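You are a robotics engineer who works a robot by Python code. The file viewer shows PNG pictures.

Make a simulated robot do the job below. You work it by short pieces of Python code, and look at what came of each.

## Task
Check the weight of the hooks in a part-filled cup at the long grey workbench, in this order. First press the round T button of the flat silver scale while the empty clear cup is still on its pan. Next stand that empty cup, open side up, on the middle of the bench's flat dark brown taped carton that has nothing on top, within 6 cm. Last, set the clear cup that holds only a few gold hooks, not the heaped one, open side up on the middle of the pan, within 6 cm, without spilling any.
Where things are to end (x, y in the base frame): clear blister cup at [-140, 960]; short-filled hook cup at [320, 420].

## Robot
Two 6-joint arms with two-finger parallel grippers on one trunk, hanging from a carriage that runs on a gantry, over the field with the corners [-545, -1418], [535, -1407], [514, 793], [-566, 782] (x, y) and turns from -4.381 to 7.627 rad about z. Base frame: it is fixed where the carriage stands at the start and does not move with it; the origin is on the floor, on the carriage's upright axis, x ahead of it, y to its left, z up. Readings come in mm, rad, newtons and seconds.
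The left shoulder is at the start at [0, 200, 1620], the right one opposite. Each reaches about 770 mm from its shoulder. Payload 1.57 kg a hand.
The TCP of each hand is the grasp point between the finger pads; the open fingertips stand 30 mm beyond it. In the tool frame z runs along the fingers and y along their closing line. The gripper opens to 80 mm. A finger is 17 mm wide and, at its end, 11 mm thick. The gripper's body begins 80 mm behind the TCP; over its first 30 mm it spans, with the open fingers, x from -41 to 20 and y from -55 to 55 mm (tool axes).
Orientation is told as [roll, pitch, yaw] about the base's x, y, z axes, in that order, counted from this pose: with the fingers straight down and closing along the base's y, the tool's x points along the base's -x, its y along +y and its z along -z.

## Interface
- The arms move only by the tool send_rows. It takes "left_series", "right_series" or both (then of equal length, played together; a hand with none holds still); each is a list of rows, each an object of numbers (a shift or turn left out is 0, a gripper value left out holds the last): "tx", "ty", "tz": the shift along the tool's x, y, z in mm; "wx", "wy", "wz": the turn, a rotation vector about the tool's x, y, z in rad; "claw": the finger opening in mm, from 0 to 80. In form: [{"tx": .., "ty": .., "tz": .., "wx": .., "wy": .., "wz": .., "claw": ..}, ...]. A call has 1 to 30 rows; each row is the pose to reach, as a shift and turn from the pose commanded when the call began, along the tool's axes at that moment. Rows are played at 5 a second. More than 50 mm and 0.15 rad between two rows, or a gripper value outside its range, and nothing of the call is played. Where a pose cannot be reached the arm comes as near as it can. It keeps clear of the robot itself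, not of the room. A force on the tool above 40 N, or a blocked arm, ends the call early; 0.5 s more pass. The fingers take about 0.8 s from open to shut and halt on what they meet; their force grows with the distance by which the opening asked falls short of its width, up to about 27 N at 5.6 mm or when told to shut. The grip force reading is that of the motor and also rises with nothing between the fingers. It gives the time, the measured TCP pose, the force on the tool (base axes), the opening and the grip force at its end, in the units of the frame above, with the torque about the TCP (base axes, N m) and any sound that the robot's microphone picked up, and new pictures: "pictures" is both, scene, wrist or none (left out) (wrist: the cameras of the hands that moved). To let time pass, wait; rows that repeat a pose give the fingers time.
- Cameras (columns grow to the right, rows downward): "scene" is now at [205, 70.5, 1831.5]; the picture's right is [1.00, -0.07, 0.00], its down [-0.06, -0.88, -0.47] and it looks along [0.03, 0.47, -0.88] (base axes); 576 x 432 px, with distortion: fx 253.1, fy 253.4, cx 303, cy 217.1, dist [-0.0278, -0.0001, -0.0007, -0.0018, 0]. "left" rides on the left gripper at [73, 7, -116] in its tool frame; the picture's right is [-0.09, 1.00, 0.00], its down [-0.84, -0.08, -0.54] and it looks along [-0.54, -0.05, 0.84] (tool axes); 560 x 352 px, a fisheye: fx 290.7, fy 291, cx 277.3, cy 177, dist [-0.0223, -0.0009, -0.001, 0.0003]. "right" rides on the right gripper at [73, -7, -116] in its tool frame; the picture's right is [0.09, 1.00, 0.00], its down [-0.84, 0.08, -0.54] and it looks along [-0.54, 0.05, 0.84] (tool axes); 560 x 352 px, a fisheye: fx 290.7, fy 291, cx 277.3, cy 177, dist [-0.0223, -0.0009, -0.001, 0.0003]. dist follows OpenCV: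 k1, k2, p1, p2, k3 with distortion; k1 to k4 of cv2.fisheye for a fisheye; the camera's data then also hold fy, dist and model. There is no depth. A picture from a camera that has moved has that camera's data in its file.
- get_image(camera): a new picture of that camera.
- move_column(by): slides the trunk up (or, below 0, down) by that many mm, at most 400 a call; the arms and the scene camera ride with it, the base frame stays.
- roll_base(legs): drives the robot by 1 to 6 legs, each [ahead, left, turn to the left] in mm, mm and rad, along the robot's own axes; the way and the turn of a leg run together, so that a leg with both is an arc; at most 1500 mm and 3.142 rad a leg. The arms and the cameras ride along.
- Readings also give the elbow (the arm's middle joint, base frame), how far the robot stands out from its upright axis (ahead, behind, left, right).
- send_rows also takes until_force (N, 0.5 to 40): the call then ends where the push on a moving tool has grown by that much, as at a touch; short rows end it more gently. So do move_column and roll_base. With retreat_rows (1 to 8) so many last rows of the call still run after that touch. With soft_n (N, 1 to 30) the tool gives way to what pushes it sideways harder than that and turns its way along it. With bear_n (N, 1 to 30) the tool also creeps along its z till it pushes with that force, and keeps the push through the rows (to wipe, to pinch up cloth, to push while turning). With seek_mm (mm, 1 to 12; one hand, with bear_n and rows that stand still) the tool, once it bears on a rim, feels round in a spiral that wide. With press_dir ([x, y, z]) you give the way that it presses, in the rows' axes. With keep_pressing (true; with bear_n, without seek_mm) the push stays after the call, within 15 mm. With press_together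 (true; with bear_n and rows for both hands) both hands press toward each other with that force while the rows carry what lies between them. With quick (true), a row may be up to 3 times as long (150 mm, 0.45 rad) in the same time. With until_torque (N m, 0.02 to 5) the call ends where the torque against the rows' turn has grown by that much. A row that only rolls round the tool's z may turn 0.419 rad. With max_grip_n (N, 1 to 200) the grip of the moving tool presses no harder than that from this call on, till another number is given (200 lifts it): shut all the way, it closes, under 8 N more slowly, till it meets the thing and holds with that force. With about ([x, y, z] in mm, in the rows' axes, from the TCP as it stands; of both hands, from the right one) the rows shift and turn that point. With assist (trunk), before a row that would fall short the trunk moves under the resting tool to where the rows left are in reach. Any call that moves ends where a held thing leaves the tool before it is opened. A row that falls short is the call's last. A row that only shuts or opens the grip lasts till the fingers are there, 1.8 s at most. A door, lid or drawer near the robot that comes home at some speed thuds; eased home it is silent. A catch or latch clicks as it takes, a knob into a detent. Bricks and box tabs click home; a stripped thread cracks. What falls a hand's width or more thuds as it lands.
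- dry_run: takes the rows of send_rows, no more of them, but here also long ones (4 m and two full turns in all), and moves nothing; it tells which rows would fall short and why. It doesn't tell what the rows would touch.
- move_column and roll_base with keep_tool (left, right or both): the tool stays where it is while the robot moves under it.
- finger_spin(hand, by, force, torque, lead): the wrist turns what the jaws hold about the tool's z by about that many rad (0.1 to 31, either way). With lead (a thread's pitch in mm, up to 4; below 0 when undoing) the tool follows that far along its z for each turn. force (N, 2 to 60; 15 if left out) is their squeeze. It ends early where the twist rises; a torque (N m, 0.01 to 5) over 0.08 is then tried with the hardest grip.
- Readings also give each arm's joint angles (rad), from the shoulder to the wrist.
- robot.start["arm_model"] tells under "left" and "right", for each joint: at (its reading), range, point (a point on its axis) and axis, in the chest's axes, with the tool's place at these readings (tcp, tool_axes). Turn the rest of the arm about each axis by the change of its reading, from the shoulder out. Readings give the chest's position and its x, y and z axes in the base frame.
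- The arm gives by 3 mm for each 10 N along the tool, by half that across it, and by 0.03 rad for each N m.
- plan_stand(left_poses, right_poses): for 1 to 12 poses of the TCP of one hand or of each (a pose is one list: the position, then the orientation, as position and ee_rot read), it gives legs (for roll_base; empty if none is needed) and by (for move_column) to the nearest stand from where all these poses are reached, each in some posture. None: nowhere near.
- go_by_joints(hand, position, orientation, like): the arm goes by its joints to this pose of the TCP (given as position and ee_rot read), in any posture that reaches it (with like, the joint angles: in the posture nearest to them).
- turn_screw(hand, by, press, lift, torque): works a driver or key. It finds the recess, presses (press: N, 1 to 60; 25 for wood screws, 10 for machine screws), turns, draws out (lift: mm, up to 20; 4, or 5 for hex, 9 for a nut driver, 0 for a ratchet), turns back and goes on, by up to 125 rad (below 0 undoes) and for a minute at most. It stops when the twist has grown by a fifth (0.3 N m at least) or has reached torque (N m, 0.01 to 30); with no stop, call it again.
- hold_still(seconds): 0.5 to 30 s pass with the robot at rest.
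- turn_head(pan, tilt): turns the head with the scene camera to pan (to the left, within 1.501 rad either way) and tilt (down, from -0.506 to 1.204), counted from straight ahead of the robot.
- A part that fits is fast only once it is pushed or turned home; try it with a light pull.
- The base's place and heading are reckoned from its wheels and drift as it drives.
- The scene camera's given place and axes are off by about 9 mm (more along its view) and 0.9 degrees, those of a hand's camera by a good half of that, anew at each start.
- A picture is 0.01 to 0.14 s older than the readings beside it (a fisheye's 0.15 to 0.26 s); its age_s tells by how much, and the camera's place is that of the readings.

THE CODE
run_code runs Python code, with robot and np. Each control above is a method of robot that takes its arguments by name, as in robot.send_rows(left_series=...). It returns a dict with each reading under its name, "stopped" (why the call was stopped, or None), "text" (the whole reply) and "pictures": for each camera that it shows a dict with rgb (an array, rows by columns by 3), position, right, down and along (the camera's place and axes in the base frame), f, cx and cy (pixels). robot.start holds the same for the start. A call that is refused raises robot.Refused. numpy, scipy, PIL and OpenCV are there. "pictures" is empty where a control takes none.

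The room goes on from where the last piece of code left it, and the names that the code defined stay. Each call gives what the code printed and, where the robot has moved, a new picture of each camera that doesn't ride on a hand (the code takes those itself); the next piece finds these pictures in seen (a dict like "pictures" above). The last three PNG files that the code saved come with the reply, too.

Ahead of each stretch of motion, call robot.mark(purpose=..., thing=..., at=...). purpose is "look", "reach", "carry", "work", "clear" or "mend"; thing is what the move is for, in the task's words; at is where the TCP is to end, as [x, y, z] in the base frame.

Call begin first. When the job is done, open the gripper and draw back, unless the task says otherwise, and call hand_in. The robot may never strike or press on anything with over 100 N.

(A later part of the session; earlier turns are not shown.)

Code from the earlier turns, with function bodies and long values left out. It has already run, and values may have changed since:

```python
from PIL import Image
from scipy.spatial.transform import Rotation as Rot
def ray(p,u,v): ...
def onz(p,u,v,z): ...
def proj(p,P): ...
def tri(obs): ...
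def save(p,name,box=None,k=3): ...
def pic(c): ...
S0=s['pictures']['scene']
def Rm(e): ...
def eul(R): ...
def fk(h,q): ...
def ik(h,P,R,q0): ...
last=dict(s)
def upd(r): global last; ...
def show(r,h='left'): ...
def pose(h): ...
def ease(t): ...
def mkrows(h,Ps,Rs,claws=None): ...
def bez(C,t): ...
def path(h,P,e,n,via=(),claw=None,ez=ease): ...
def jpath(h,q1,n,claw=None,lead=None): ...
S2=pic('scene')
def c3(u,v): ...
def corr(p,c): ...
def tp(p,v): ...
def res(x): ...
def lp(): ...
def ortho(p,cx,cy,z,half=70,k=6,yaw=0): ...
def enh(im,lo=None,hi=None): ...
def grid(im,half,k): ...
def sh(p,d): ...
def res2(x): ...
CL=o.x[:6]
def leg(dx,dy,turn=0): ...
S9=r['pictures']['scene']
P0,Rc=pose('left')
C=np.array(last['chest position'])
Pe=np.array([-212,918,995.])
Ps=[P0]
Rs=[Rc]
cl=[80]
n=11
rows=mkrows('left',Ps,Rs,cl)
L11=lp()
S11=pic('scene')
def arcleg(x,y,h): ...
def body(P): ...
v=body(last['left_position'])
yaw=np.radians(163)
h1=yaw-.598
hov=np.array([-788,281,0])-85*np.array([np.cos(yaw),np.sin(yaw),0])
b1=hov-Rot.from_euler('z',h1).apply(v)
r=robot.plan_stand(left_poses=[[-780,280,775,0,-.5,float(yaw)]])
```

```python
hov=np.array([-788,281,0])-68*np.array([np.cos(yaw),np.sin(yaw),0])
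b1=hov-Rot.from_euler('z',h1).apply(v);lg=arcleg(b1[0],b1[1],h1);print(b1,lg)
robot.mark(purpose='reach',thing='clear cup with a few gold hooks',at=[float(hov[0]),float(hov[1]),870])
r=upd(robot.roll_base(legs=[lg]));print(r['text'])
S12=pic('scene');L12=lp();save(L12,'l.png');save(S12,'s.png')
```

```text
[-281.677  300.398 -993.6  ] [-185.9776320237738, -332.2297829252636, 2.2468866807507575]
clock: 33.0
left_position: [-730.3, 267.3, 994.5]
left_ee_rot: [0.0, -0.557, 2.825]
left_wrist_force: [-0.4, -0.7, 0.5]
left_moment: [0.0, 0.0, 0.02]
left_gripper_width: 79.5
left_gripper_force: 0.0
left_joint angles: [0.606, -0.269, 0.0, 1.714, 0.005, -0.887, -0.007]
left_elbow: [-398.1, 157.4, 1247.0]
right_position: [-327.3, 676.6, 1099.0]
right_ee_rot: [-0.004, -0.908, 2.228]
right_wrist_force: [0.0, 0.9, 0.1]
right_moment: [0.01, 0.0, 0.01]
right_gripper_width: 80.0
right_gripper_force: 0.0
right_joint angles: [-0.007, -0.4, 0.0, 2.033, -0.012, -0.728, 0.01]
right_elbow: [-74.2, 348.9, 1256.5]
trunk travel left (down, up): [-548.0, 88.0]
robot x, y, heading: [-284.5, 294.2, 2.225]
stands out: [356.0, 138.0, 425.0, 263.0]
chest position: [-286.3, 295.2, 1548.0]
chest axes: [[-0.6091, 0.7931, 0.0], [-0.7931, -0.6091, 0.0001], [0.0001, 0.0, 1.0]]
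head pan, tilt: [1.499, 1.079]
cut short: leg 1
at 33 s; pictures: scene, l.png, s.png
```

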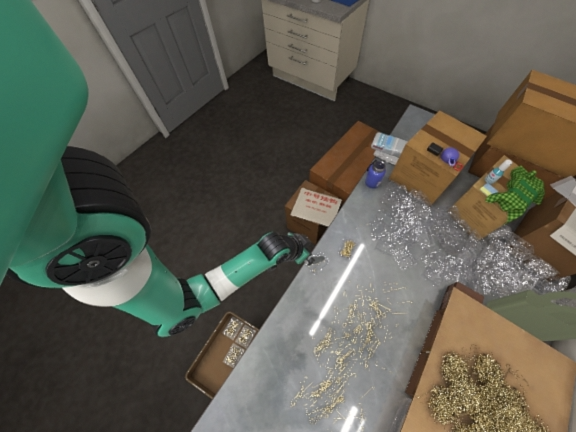

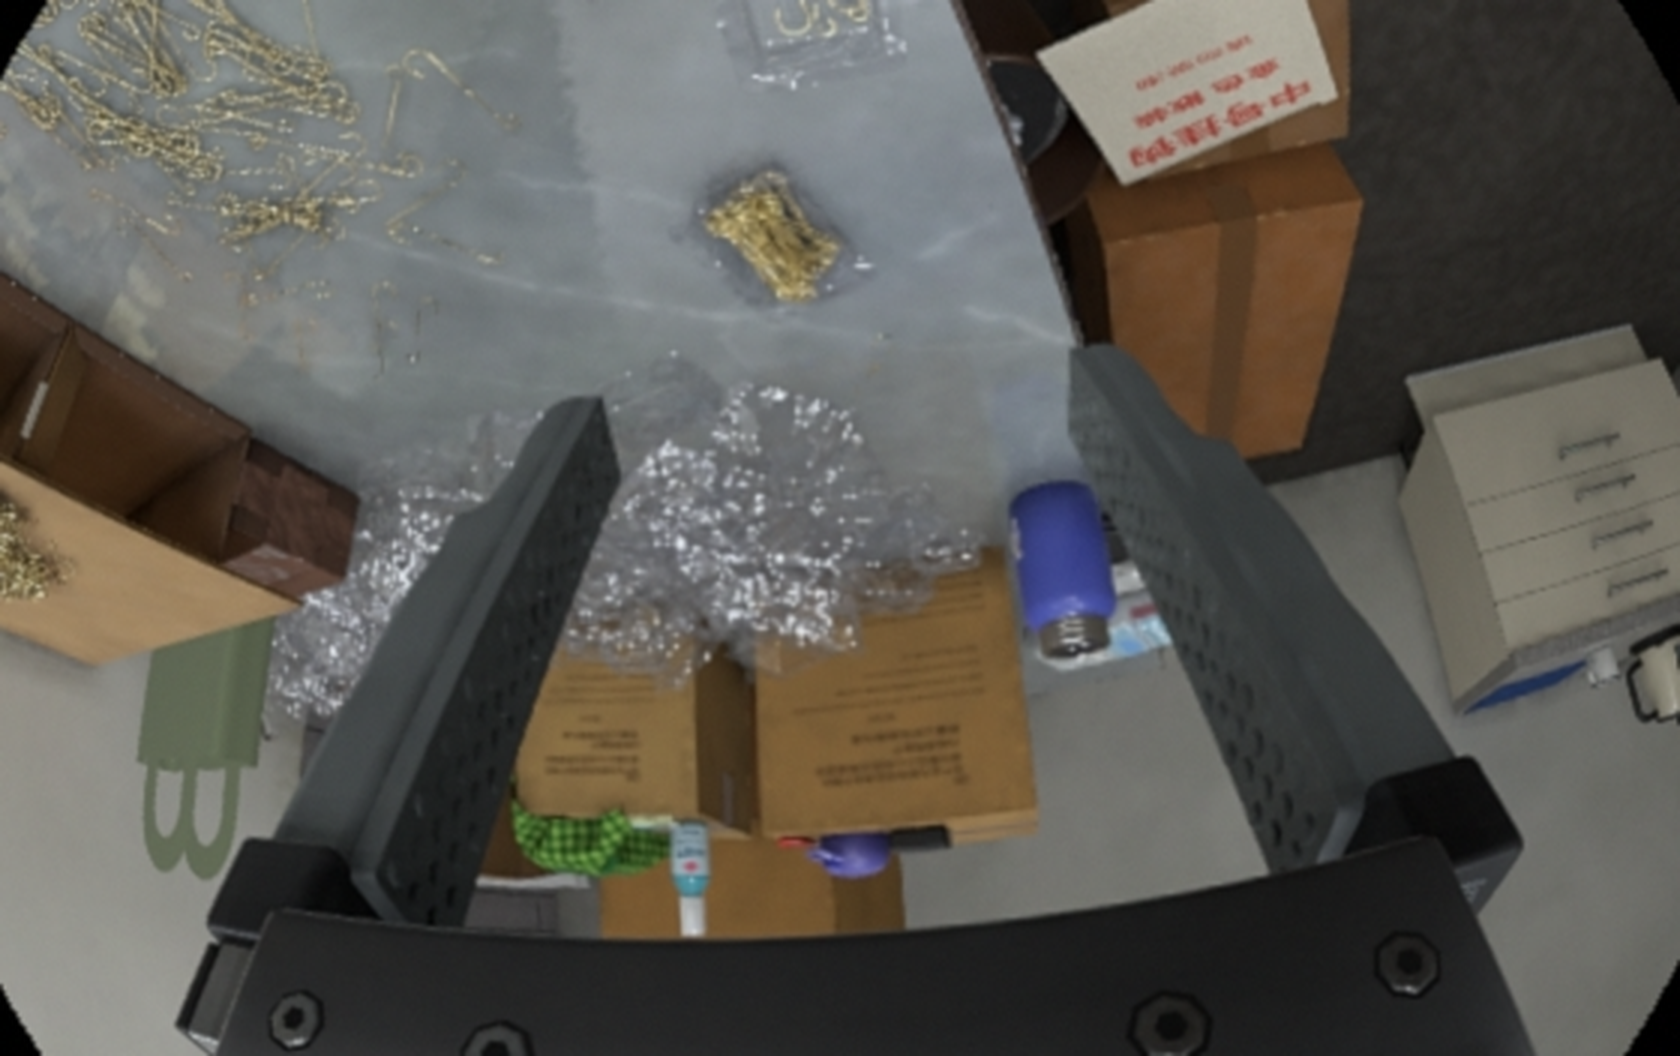

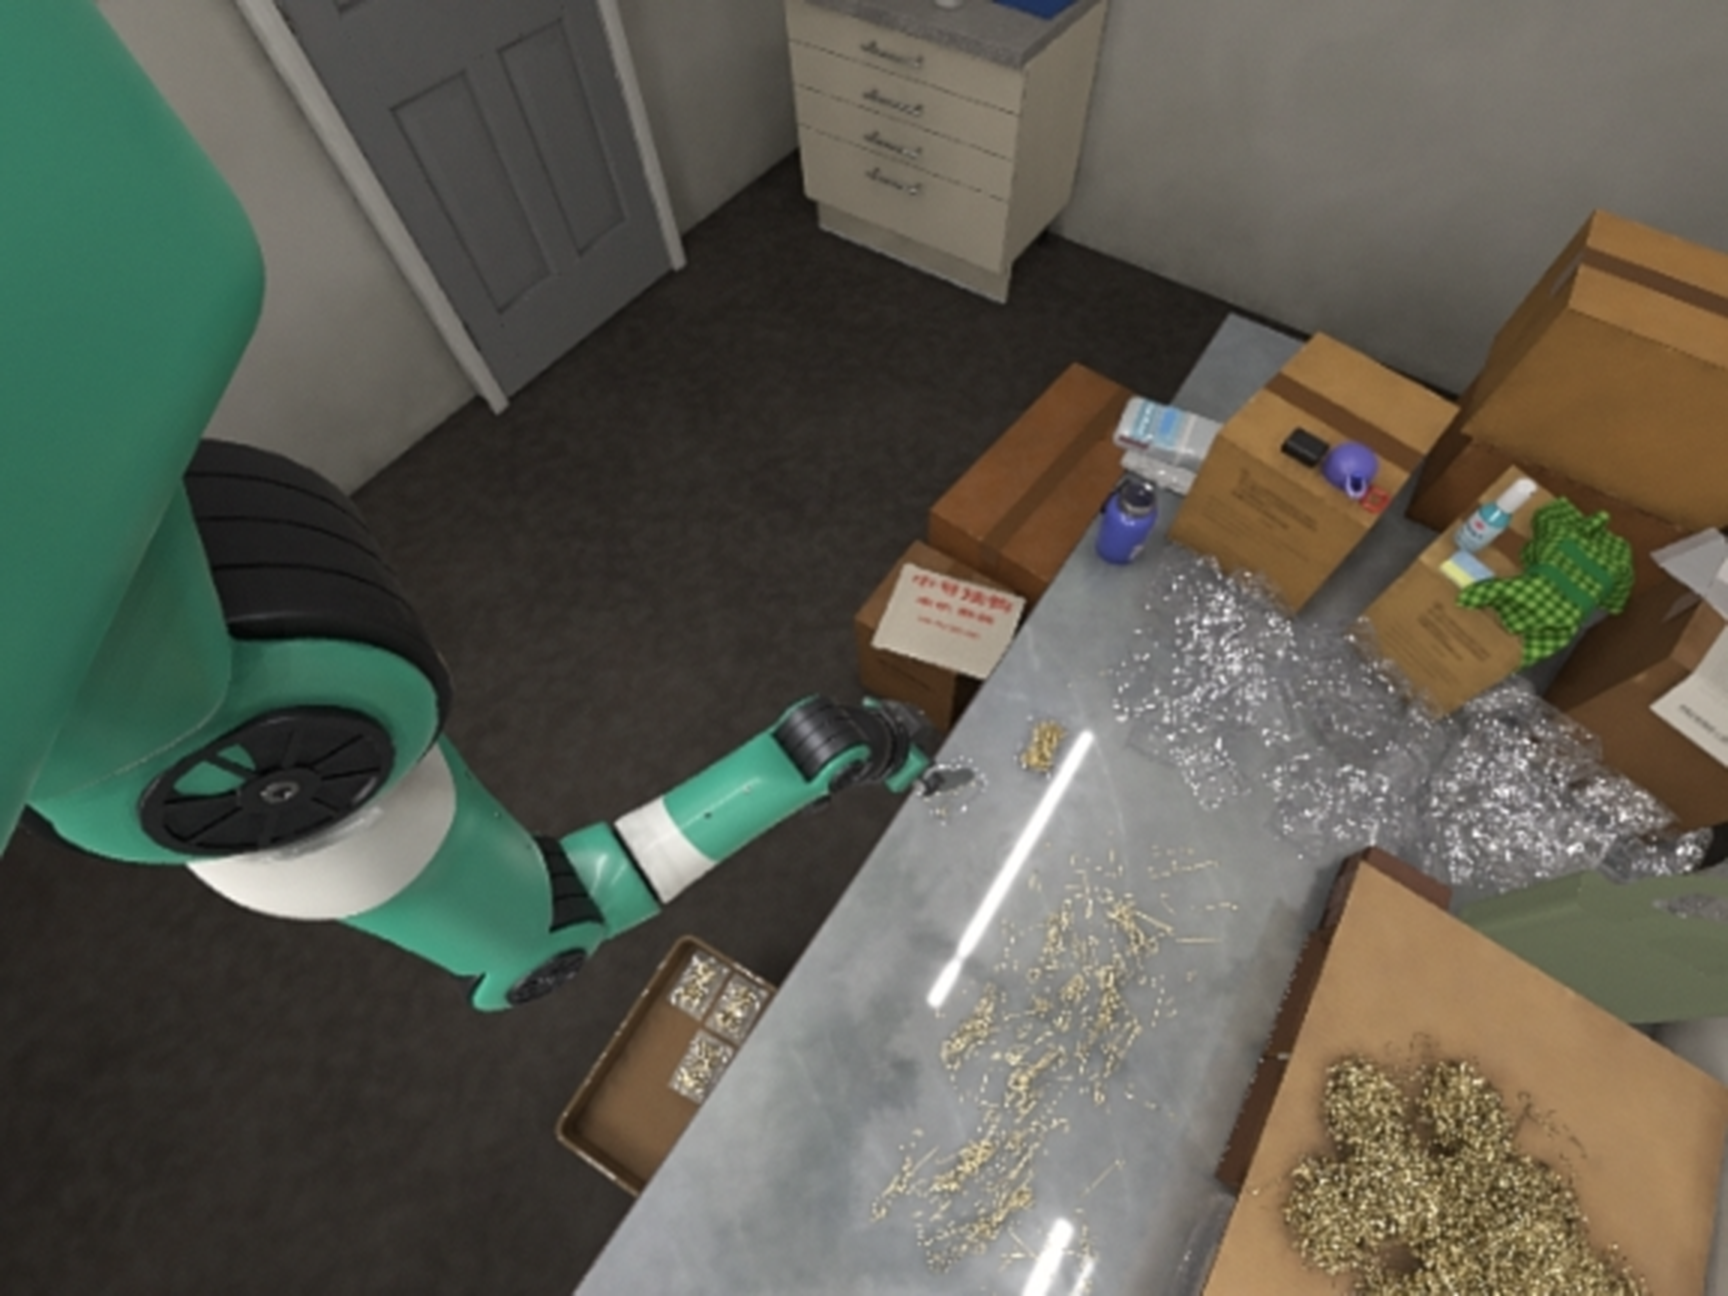

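```python
Q12=corr(L12,CL)
print(onz(Q12,*c3(745,88),758),onz(Q12,*c3(910,62),758))
r=upd(robot.move_column(by=-122));show(r)
L13=lp();Q13=corr(L13,CL);save(L13,'l.png')
ims=[grid(enh(ortho(q,-785,281,758,70,6,yaw)),70,6) for q in (Q12,Q13)]
Image.fromarray(np.hstack(ims)).save('b.png')
```

```text
[-813.414  327.61   758.   ] [-828.585  263.844  758.   ]
{'stopped': None, 'clock': 35.2, 'left_position': [-729.3, 267.3, 872.8], 'left_ee_rot': [-0.002, -0.557, 2.827], 'left_wrist_force': [0.3, -0.4, -0.2], 'left_gripper_width': 79.5, 'left_gripper_force': 0.2, 'left_joint angles': [0.606, -0.269, 0.0, 1.712, 0.003, -0.887, -0.007], 'chest position': [-285.9, 295.1, 1428.0], 'robot x, y, heading': [-284.4, 294.2, 2.225]}
at 35 s; pictures: scene, l.png, b.png
```

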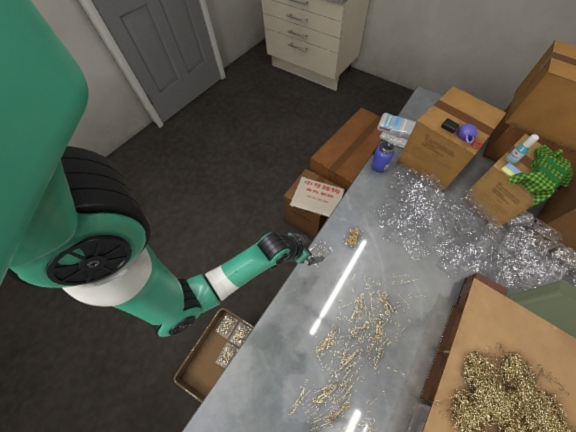

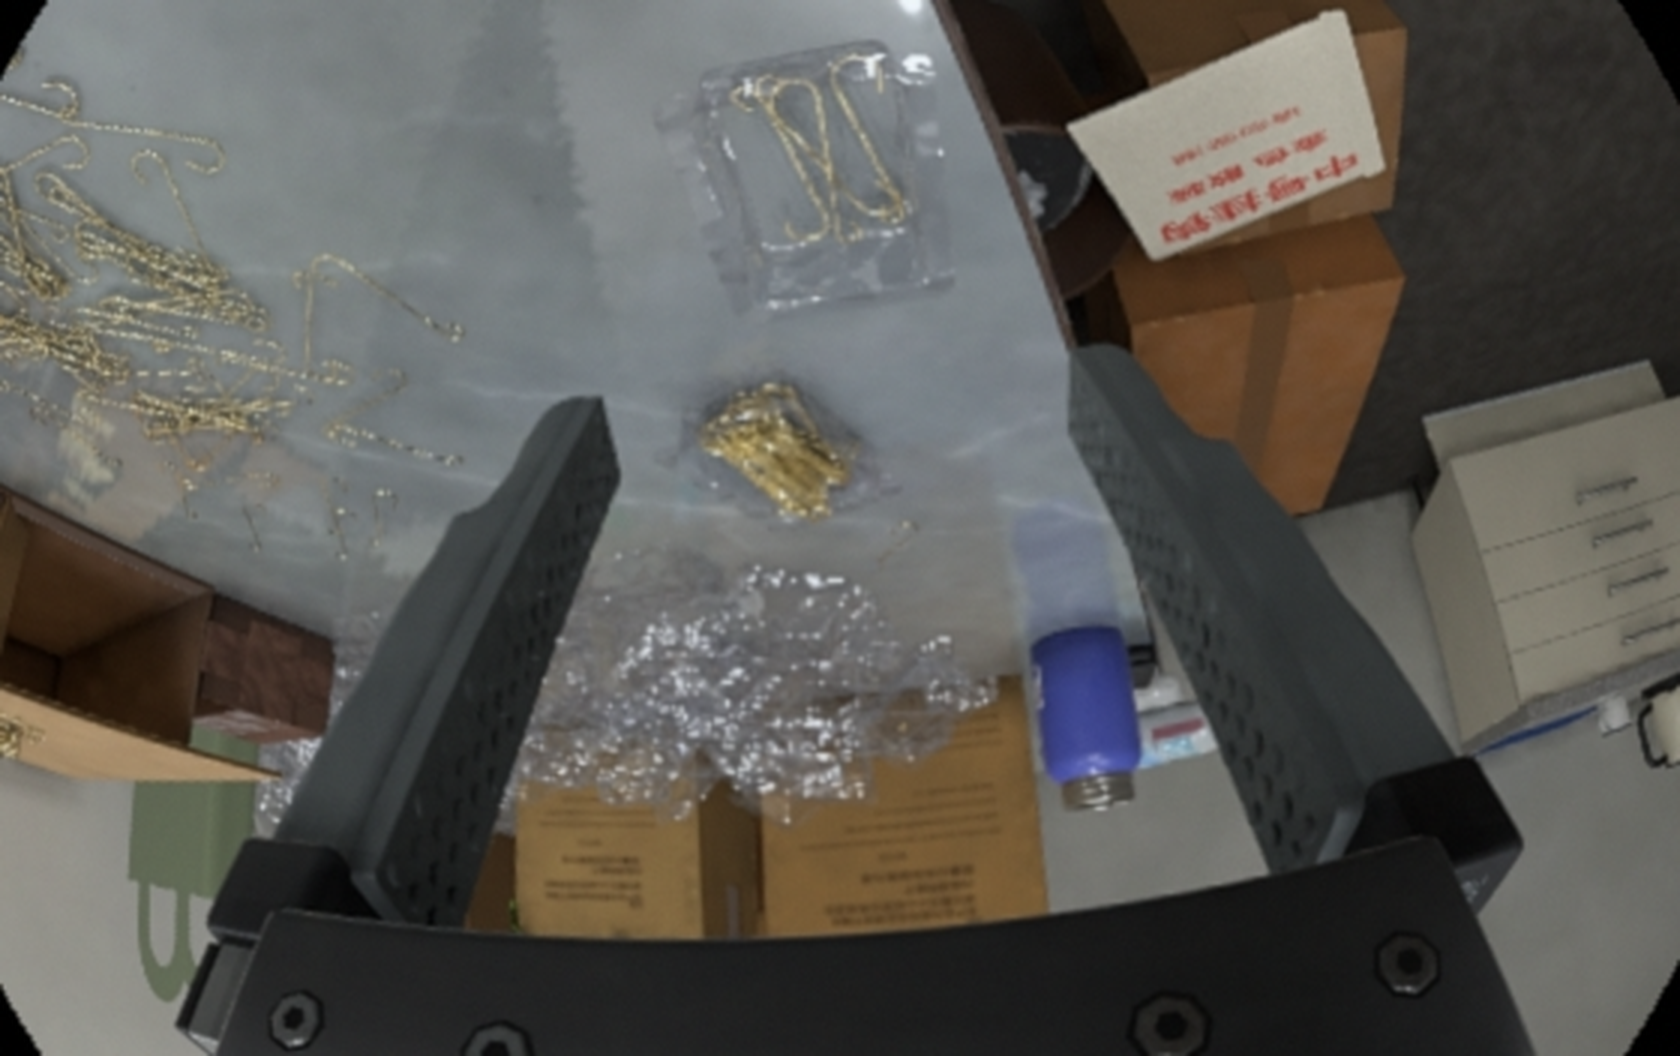

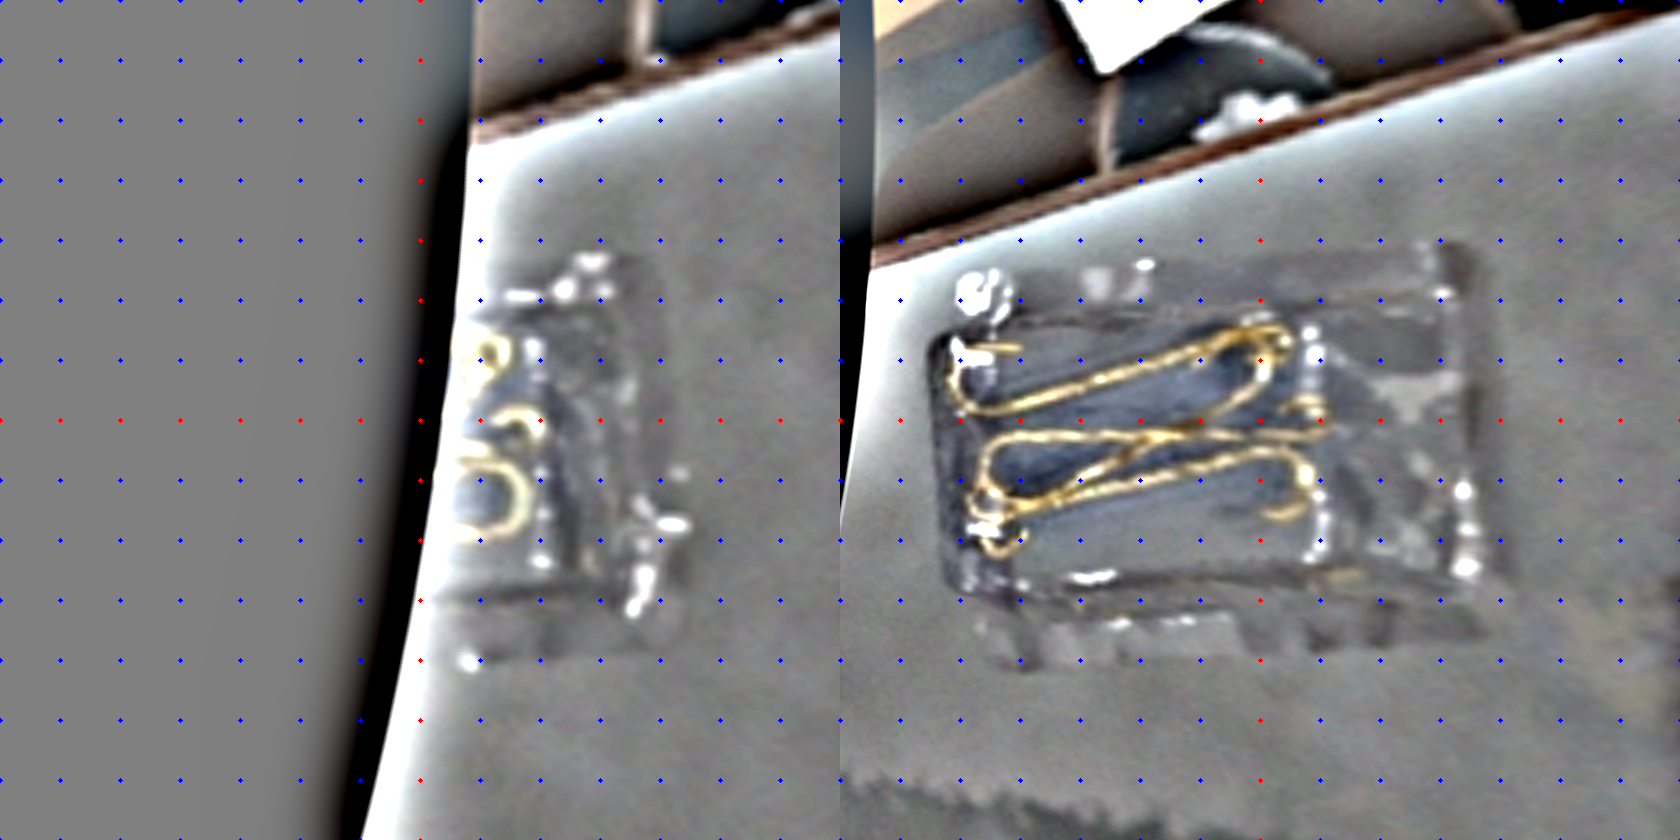

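```python
cy=np.radians(166.7);cd=np.array([np.cos(cy),np.sin(cy),0]);cc=np.array([-778.1,285.4,0])
hv=cc-23*cd+[0,0,805]
rows=path('left',hv,[0,-.5,cy],6)
print(robot.dry_run(left_series=rows)['text'])
robot.mark(purpose='reach',thing='clear cup with a few gold hooks',at=[float(x) for x in hv])
r=upd(robot.send_rows(left_series=rows));show(r)
L14=lp();Q14=corr(L14,CL);save(L14,'l.png')
ims=[grid(enh(ortho(q,cc[0],cc[1],758,60,7,cy)),60,7) for q in (Q13,Q14)]
Image.fromarray(np.hstack(ims)).save('b.png')
```

```text
every row is in reach
{'stopped': None, 'clock': 37.0, 'left_position': [-756.0, 278.1, 804.9], 'left_ee_rot': [0.005, -0.508, 2.904], 'left_wrist_force': [-1.4, 0.5, -0.3], 'left_gripper_width': 79.5, 'left_gripper_force': 0.2, 'left_joint angles': [0.543, -0.054, 0.0, 1.229, -0.113, -0.675, 0.208], 'chest position': [-285.9, 295.1, 1427.9], 'robot x, y, heading': [-284.4, 294.2, 2.225]}
at 37 s; pictures: scene, l.png, b.png
```

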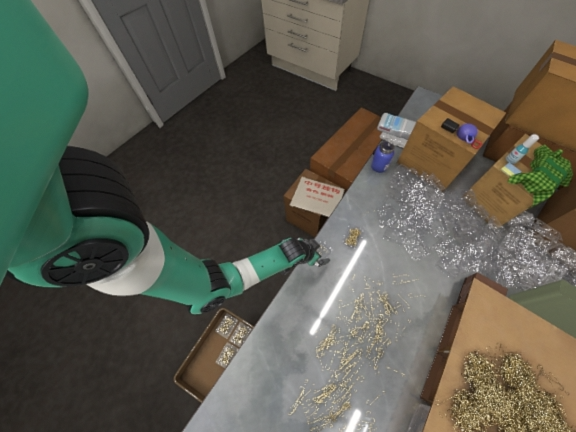

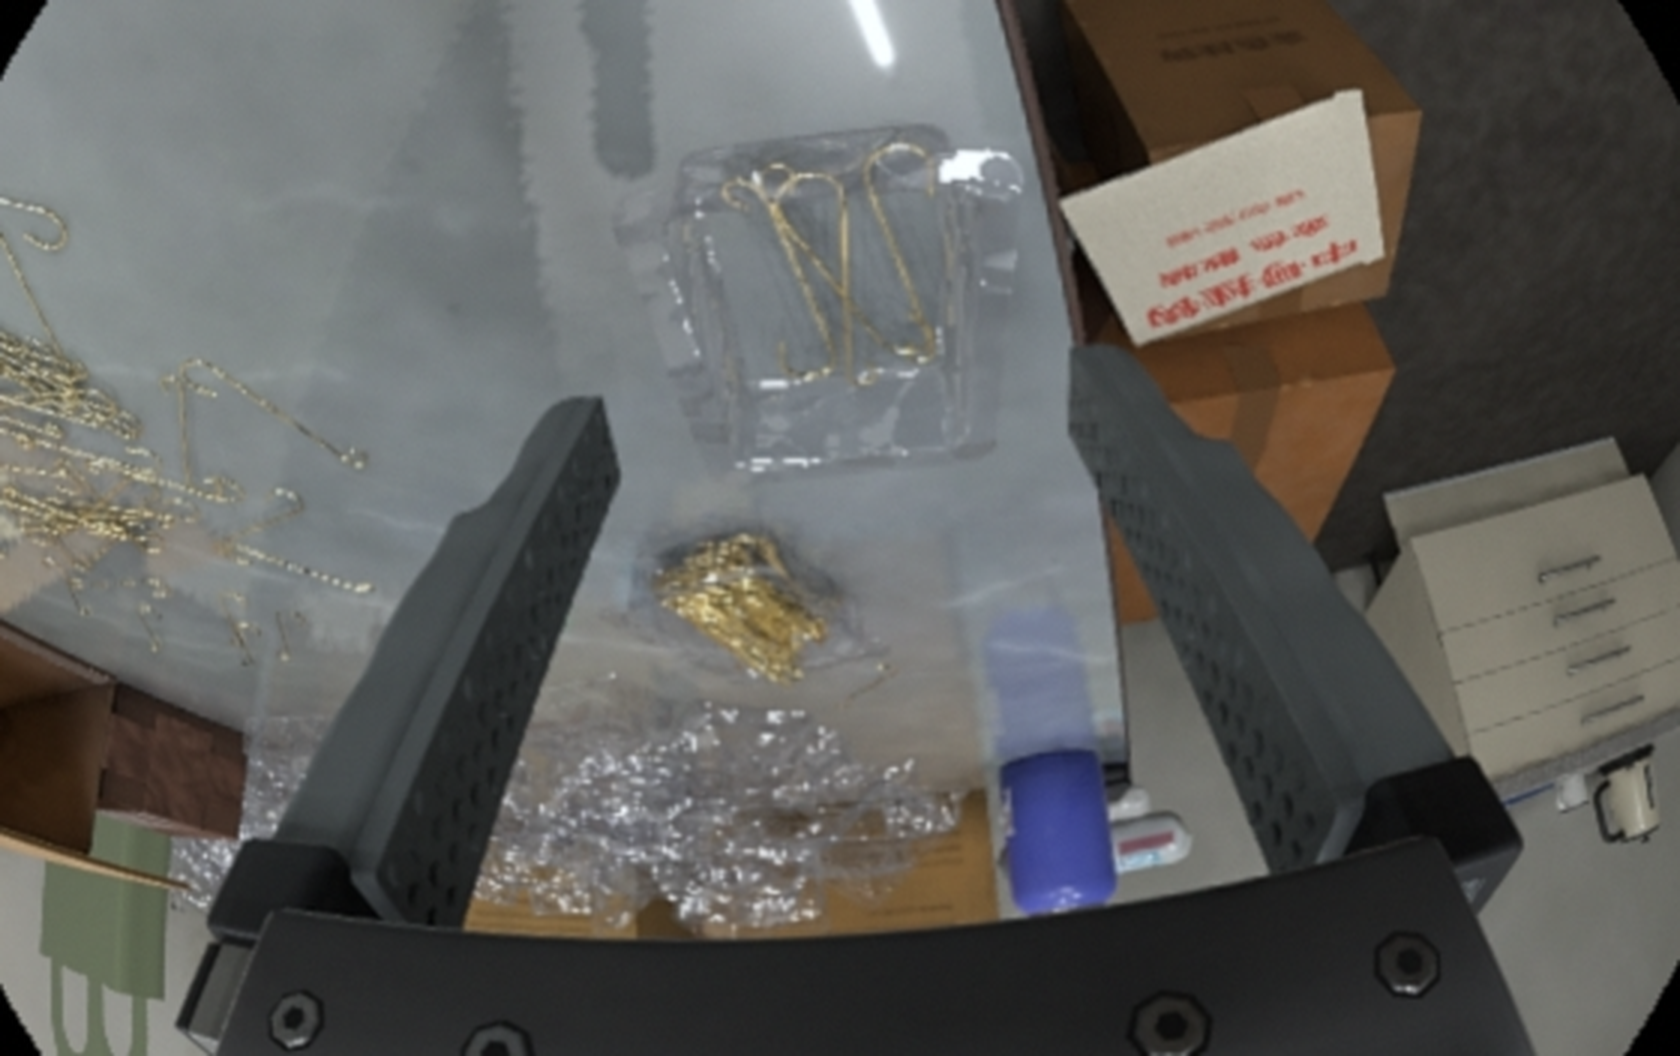

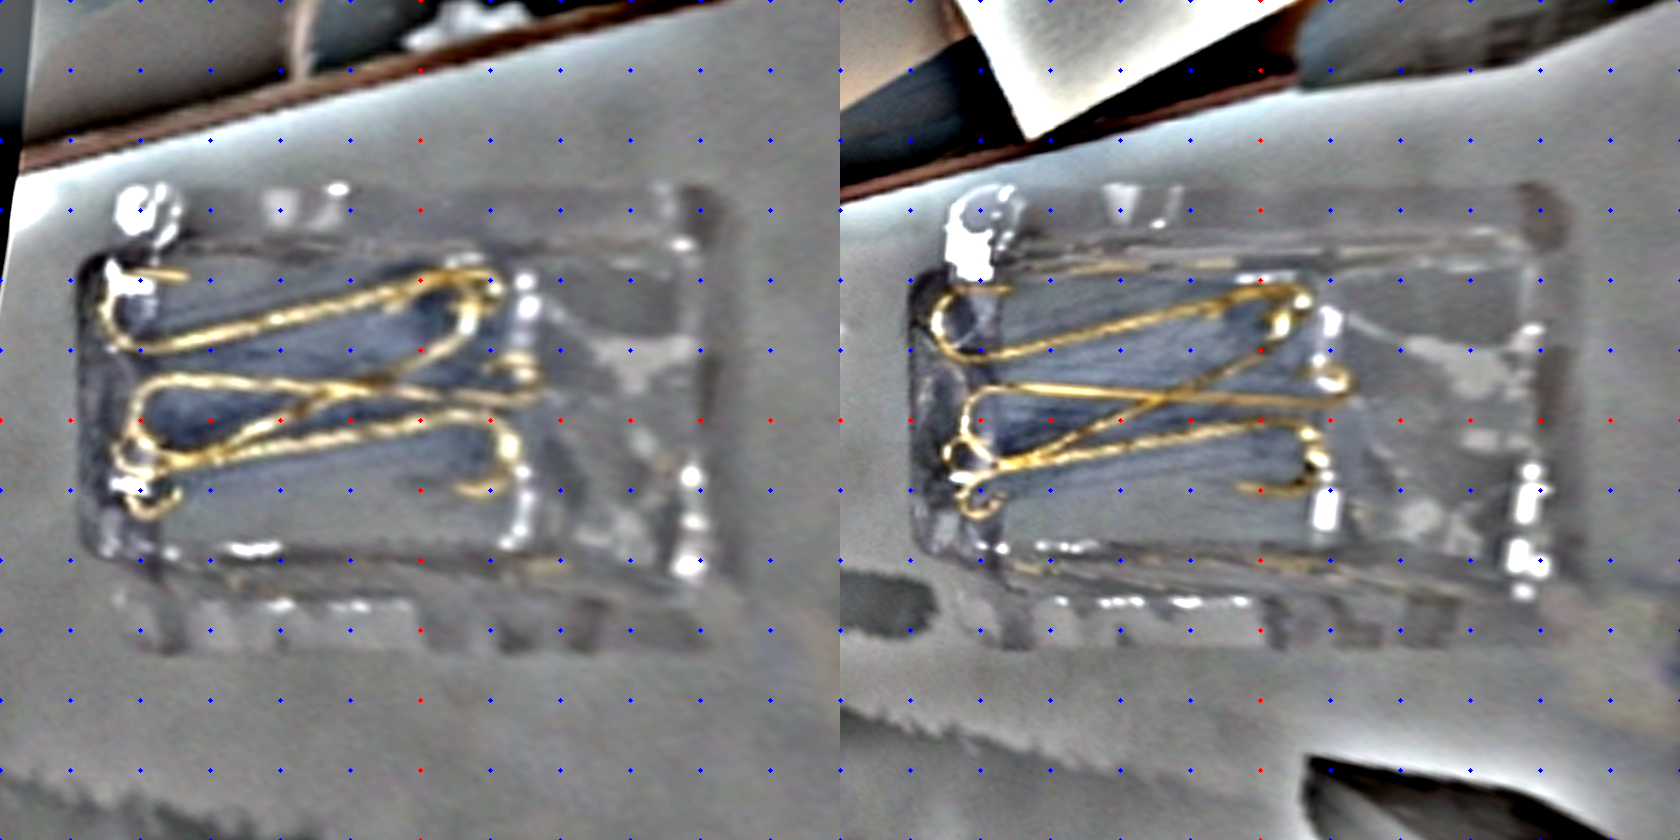

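```python
g=cc-8.3*cd+[0,0,772.7]
rows=path('left',g,[0,-.5,cy],5)
rows.append(dict(rows[-1]));rows.append(dict(rows[-1],claw=50.))
robot.mark(purpose='reach',thing='clear cup with a few gold hooks',at=[float(x) for x in g])
r=upd(robot.send_rows(left_series=rows,max_grip_n=6));show(r)
L15=lp();save(L15,'l.png')
```

```text
{'stopped': None, 'clock': 39.7, 'left_position': [-769.0, 284.6, 772.8], 'left_ee_rot': [-0.006, -0.498, 2.918], 'left_wrist_force': [0.8, -0.3, 1.3], 'left_gripper_width': 64.5, 'left_gripper_force': 3.8, 'left_joint angles': [0.548, 0.091, 0.0, 0.892, -0.131, -0.492, 0.243], 'chest position': [-285.9, 295.1, 1428.0], 'robot x, y, heading': [-284.4, 294.2, 2.225]}
at 40 s; pictures: scene, l.png
```

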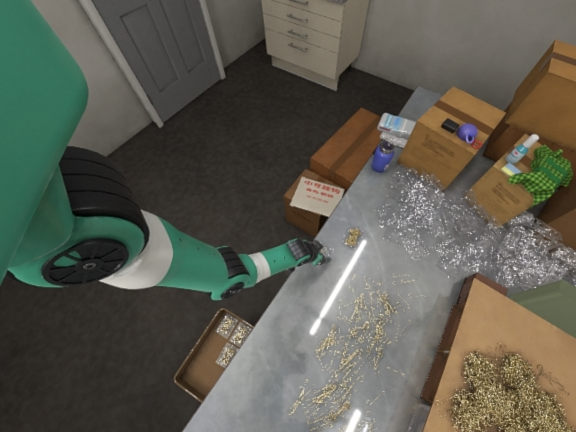

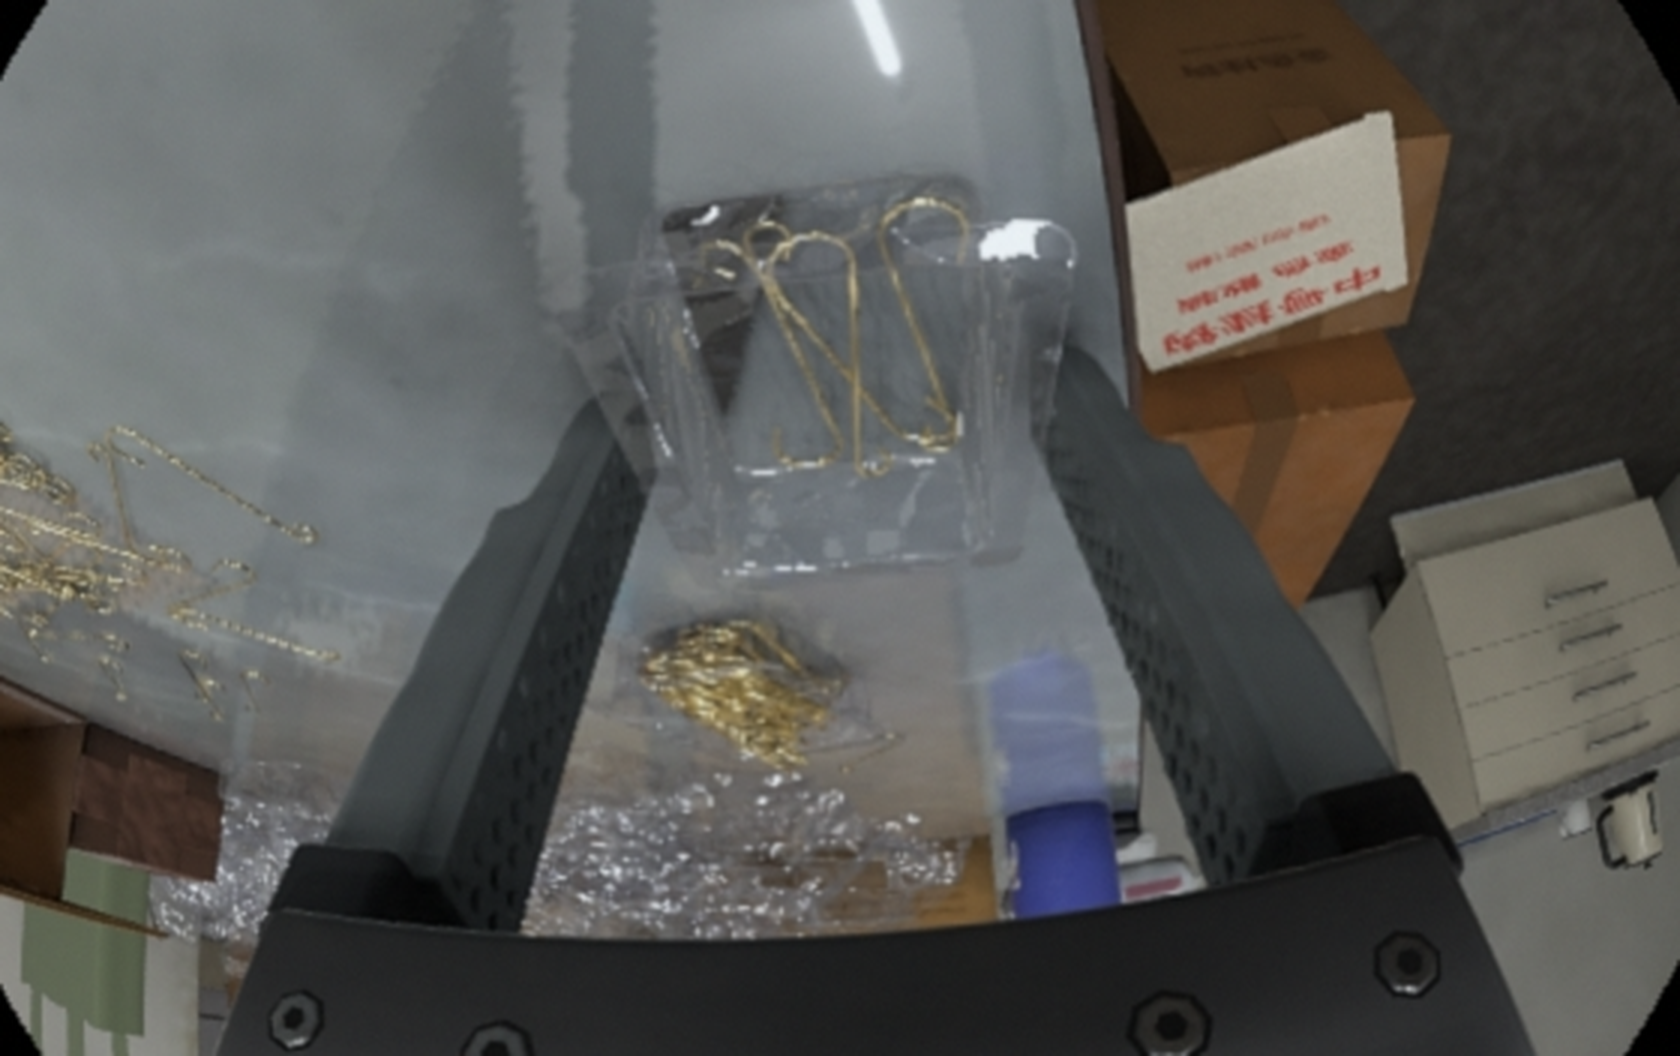

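```python
P0,Rc=pose('left');x0,y0,h0=last['robot x, y, heading'];C=np.array(last['chest position'])
Pe=np.array([x0,y0,0])+Rot.from_euler('z',h0).apply([310,200,850]);e0=np.array(last['left_ee_rot'])
Ps=[];Rs=[];n=13
for i in range(n):
    t=ease((i+1)/n);P=bez([P0,P0+[0,0,55],P0+[30,60,77],Pe],t)
    w=np.linalg.norm((P-P0)[:2])/np.linalg.norm((Pe-P0)[:2])
    Ps.append(P);Rs.append(Rot.from_euler('z',(h0-e0[2])*w).as_matrix()@Rc)
rows=mkrows('left',Ps,Rs)
A=np.array([[r[k] for k in('tx','ty','tz','wx','wy','wz')] for r in rows]);D=np.diff(np.vstack([np.zeros(6),A]),axis=0)
print(Pe,np.linalg.norm(D[:,:3],axis=1),np.linalg.norm(D[:,3:],axis=1))
t=robot.dry_run(left_series=rows)['text'];print(t);assert 'every row' in t
robot.mark(purpose='carry',thing='clear cup with a few gold hooks',at=[319,408,791])
r=upd(robot.send_rows(left_series=rows));show(r)
L16=lp();save(L16,'l.png')
```

```text
[-631.75  418.49  850.  ] [ 2.751  7.403 10.784 13.444 16.273 19.791 23.717 27.198 29.19  28.703 24.951 17.516  6.519] [0.    0.003 0.01  0.023 0.041 0.06  0.08  0.095 0.104 0.102 0.089 0.062 0.023]
every row is in reach
{'stopped': None, 'clock': 42.9, 'left_position': [-633.5, 418.3, 849.6], 'left_ee_rot': [-0.008, -0.49, 2.226], 'left_wrist_force': [0.4, 0.5, -0.3], 'left_gripper_width': 62.6, 'left_gripper_force': 4.5, 'left_joint angles': [0.012, -0.183, 0.0, 1.571, 0.017, -0.897, -0.021], 'chest position': [-285.9, 295.1, 1427.9], 'robot x, y, heading': [-284.4, 294.2, 2.225]}
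at 43 s; pictures: scene, l.png
```

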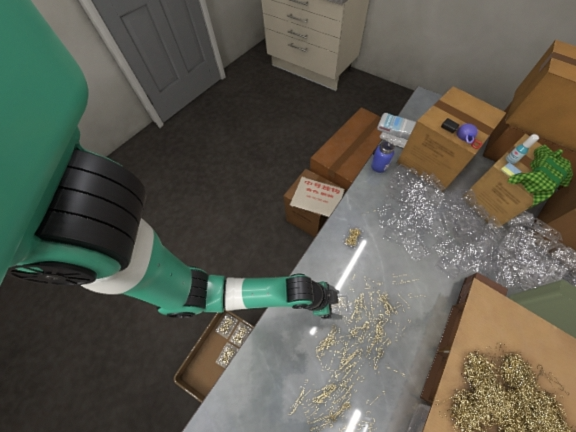

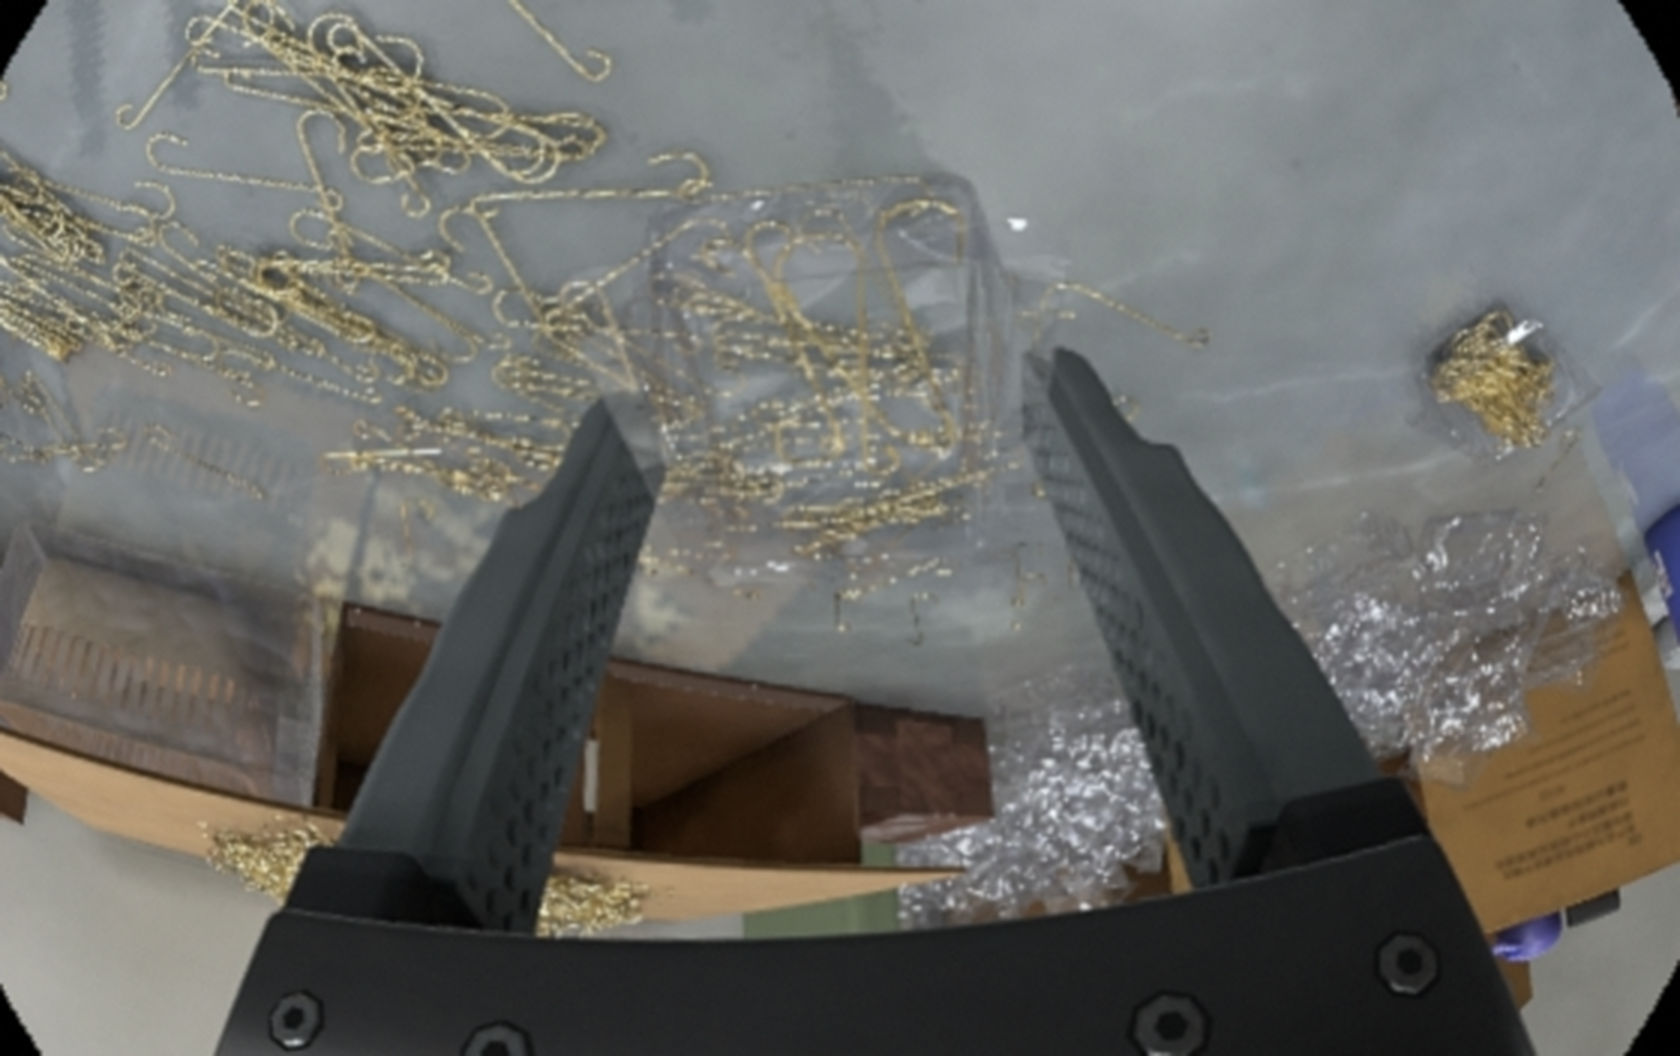

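```python
v=body(last['left_position']);vr=body(last['right_position']);ve=body(last['right_elbow'])
h2=np.radians(70)
b2=np.array([321,414,0])-Rot.from_euler('z',h2).apply(v+[9,0,0]);lg=arcleg(b2[0],b2[1],h2);print(b2,lg)
x0,y0,h0=last['robot x, y, heading']
for t in np.linspace(0.001,1,9):
    th=lg[2]*t;V=np.array([[np.sin(th),-(1-np.cos(th))],[1-np.cos(th),np.sin(th)]])/th
    d=Rot.from_euler('z',h0).apply(np.r_[V@np.array(lg[:2])*t,0])+[x0,y0,0];Rz=Rot.from_euler('z',h0+th)
    print(d[:2].round(),(d+Rz.apply(v)).round(),(d+Rz.apply(vr)).round(),(d+Rz.apply(ve)).round())
print('fan',tri([(S0,*c3(990,438)),(S2,*c3(1005,332)),(S9,*c3(1463,776))]))
```

```text
[ 400.935   44.46  -849.6  ] [-366.15868624339504, -667.0446120175009, -1.0032695236039695]
[-284.  294.] [-633.  419.  850.] [-324.  678.  977.] [ -72.  349. 1133.]
[-189.  303.] [-520.  470.  850.] [-182.  688.  977.] [  28.  331. 1133.]
[-94. 299.] [-401.  506.  850.] [-39. 681. 977.] [ 125.  300. 1133.]
[ -0. 284.] [-279.  528.  850.] [102. 655. 977.] [ 217.  257. 1133.]
[ 91. 257.] [-156.  534.  850.] [239. 613. 977.] [ 303.  203. 1133.]
[178. 219.] [-32. 524. 850.] [369. 553. 977.] [ 382.  139. 1133.]
[259. 170.] [ 89. 499. 850.] [491. 478. 977.] [ 452.   66. 1133.]
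[334. 112.] [207. 460. 850.] [603. 388. 977.] [ 512.  -16. 1133.]
[401.  44.] [318. 406. 850.] [702. 285. 977.] [ 561. -105. 1133.]
fan (array([ 375.38 ,  844.353, 1013.741]), [array([-0. ,  0.9]), array([-0.4, -0.3]), array([ 0.6, -0.7])])
at 43 s; pictures: none, as the robot has not moved
```

```python
r=upd(robot.roll_base(legs=[lg]));print(r['text'])
S17=pic('scene');L17=lp();Q17=corr(L17,CL);save(L17,'l.png');save(S17,'s.png')
Image.fromarray(grid(ortho(Q17,320,420,757,140,3),140,3)).save('b.png')
```

```text
clock: 47.2
left_position: [321.3, 407.7, 848.9]
left_ee_rot: [-0.01, -0.49, 1.228]
left_wrist_force: [1.1, -0.5, 0.4]
left_moment: [0.01, -0.01, 0.02]
left_gripper_width: 62.6
left_gripper_force: 4.2
left_joint angles: [0.012, -0.183, 0.0, 1.571, 0.019, -0.897, -0.023]
left_elbow: [211.1, 93.9, 1123.2]
right_position: [703.0, 289.3, 978.2]
right_ee_rot: [-0.006, -0.907, 1.229]
right_wrist_force: [-0.3, 0.4, 0.6]
right_moment: [-0.02, -0.02, -0.01]
right_gripper_width: 80.0
right_gripper_force: 0.0
right_joint angles: [-0.007, -0.398, 0.0, 2.03, -0.012, -0.724, 0.01]
right_elbow: [563.1, -100.5, 1137.6]
trunk travel left (down, up): [-427.0, 209.0]
robot x, y, heading: [406.7, 50.5, 1.227]
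stands out: [356.0, 138.0, 263.0, 263.0]
chest position: [404.1, 48.9, 1427.4]
chest axes: [[0.3391, 0.9408, 0.0], [-0.9408, 0.3391, -0.0001], [-0.0001, 0.0, 1.0]]
head pan, tilt: [1.499, 1.079]
cut short: leg 1
at 47 s; pictures: scene, l.png, s.png, b.png
```

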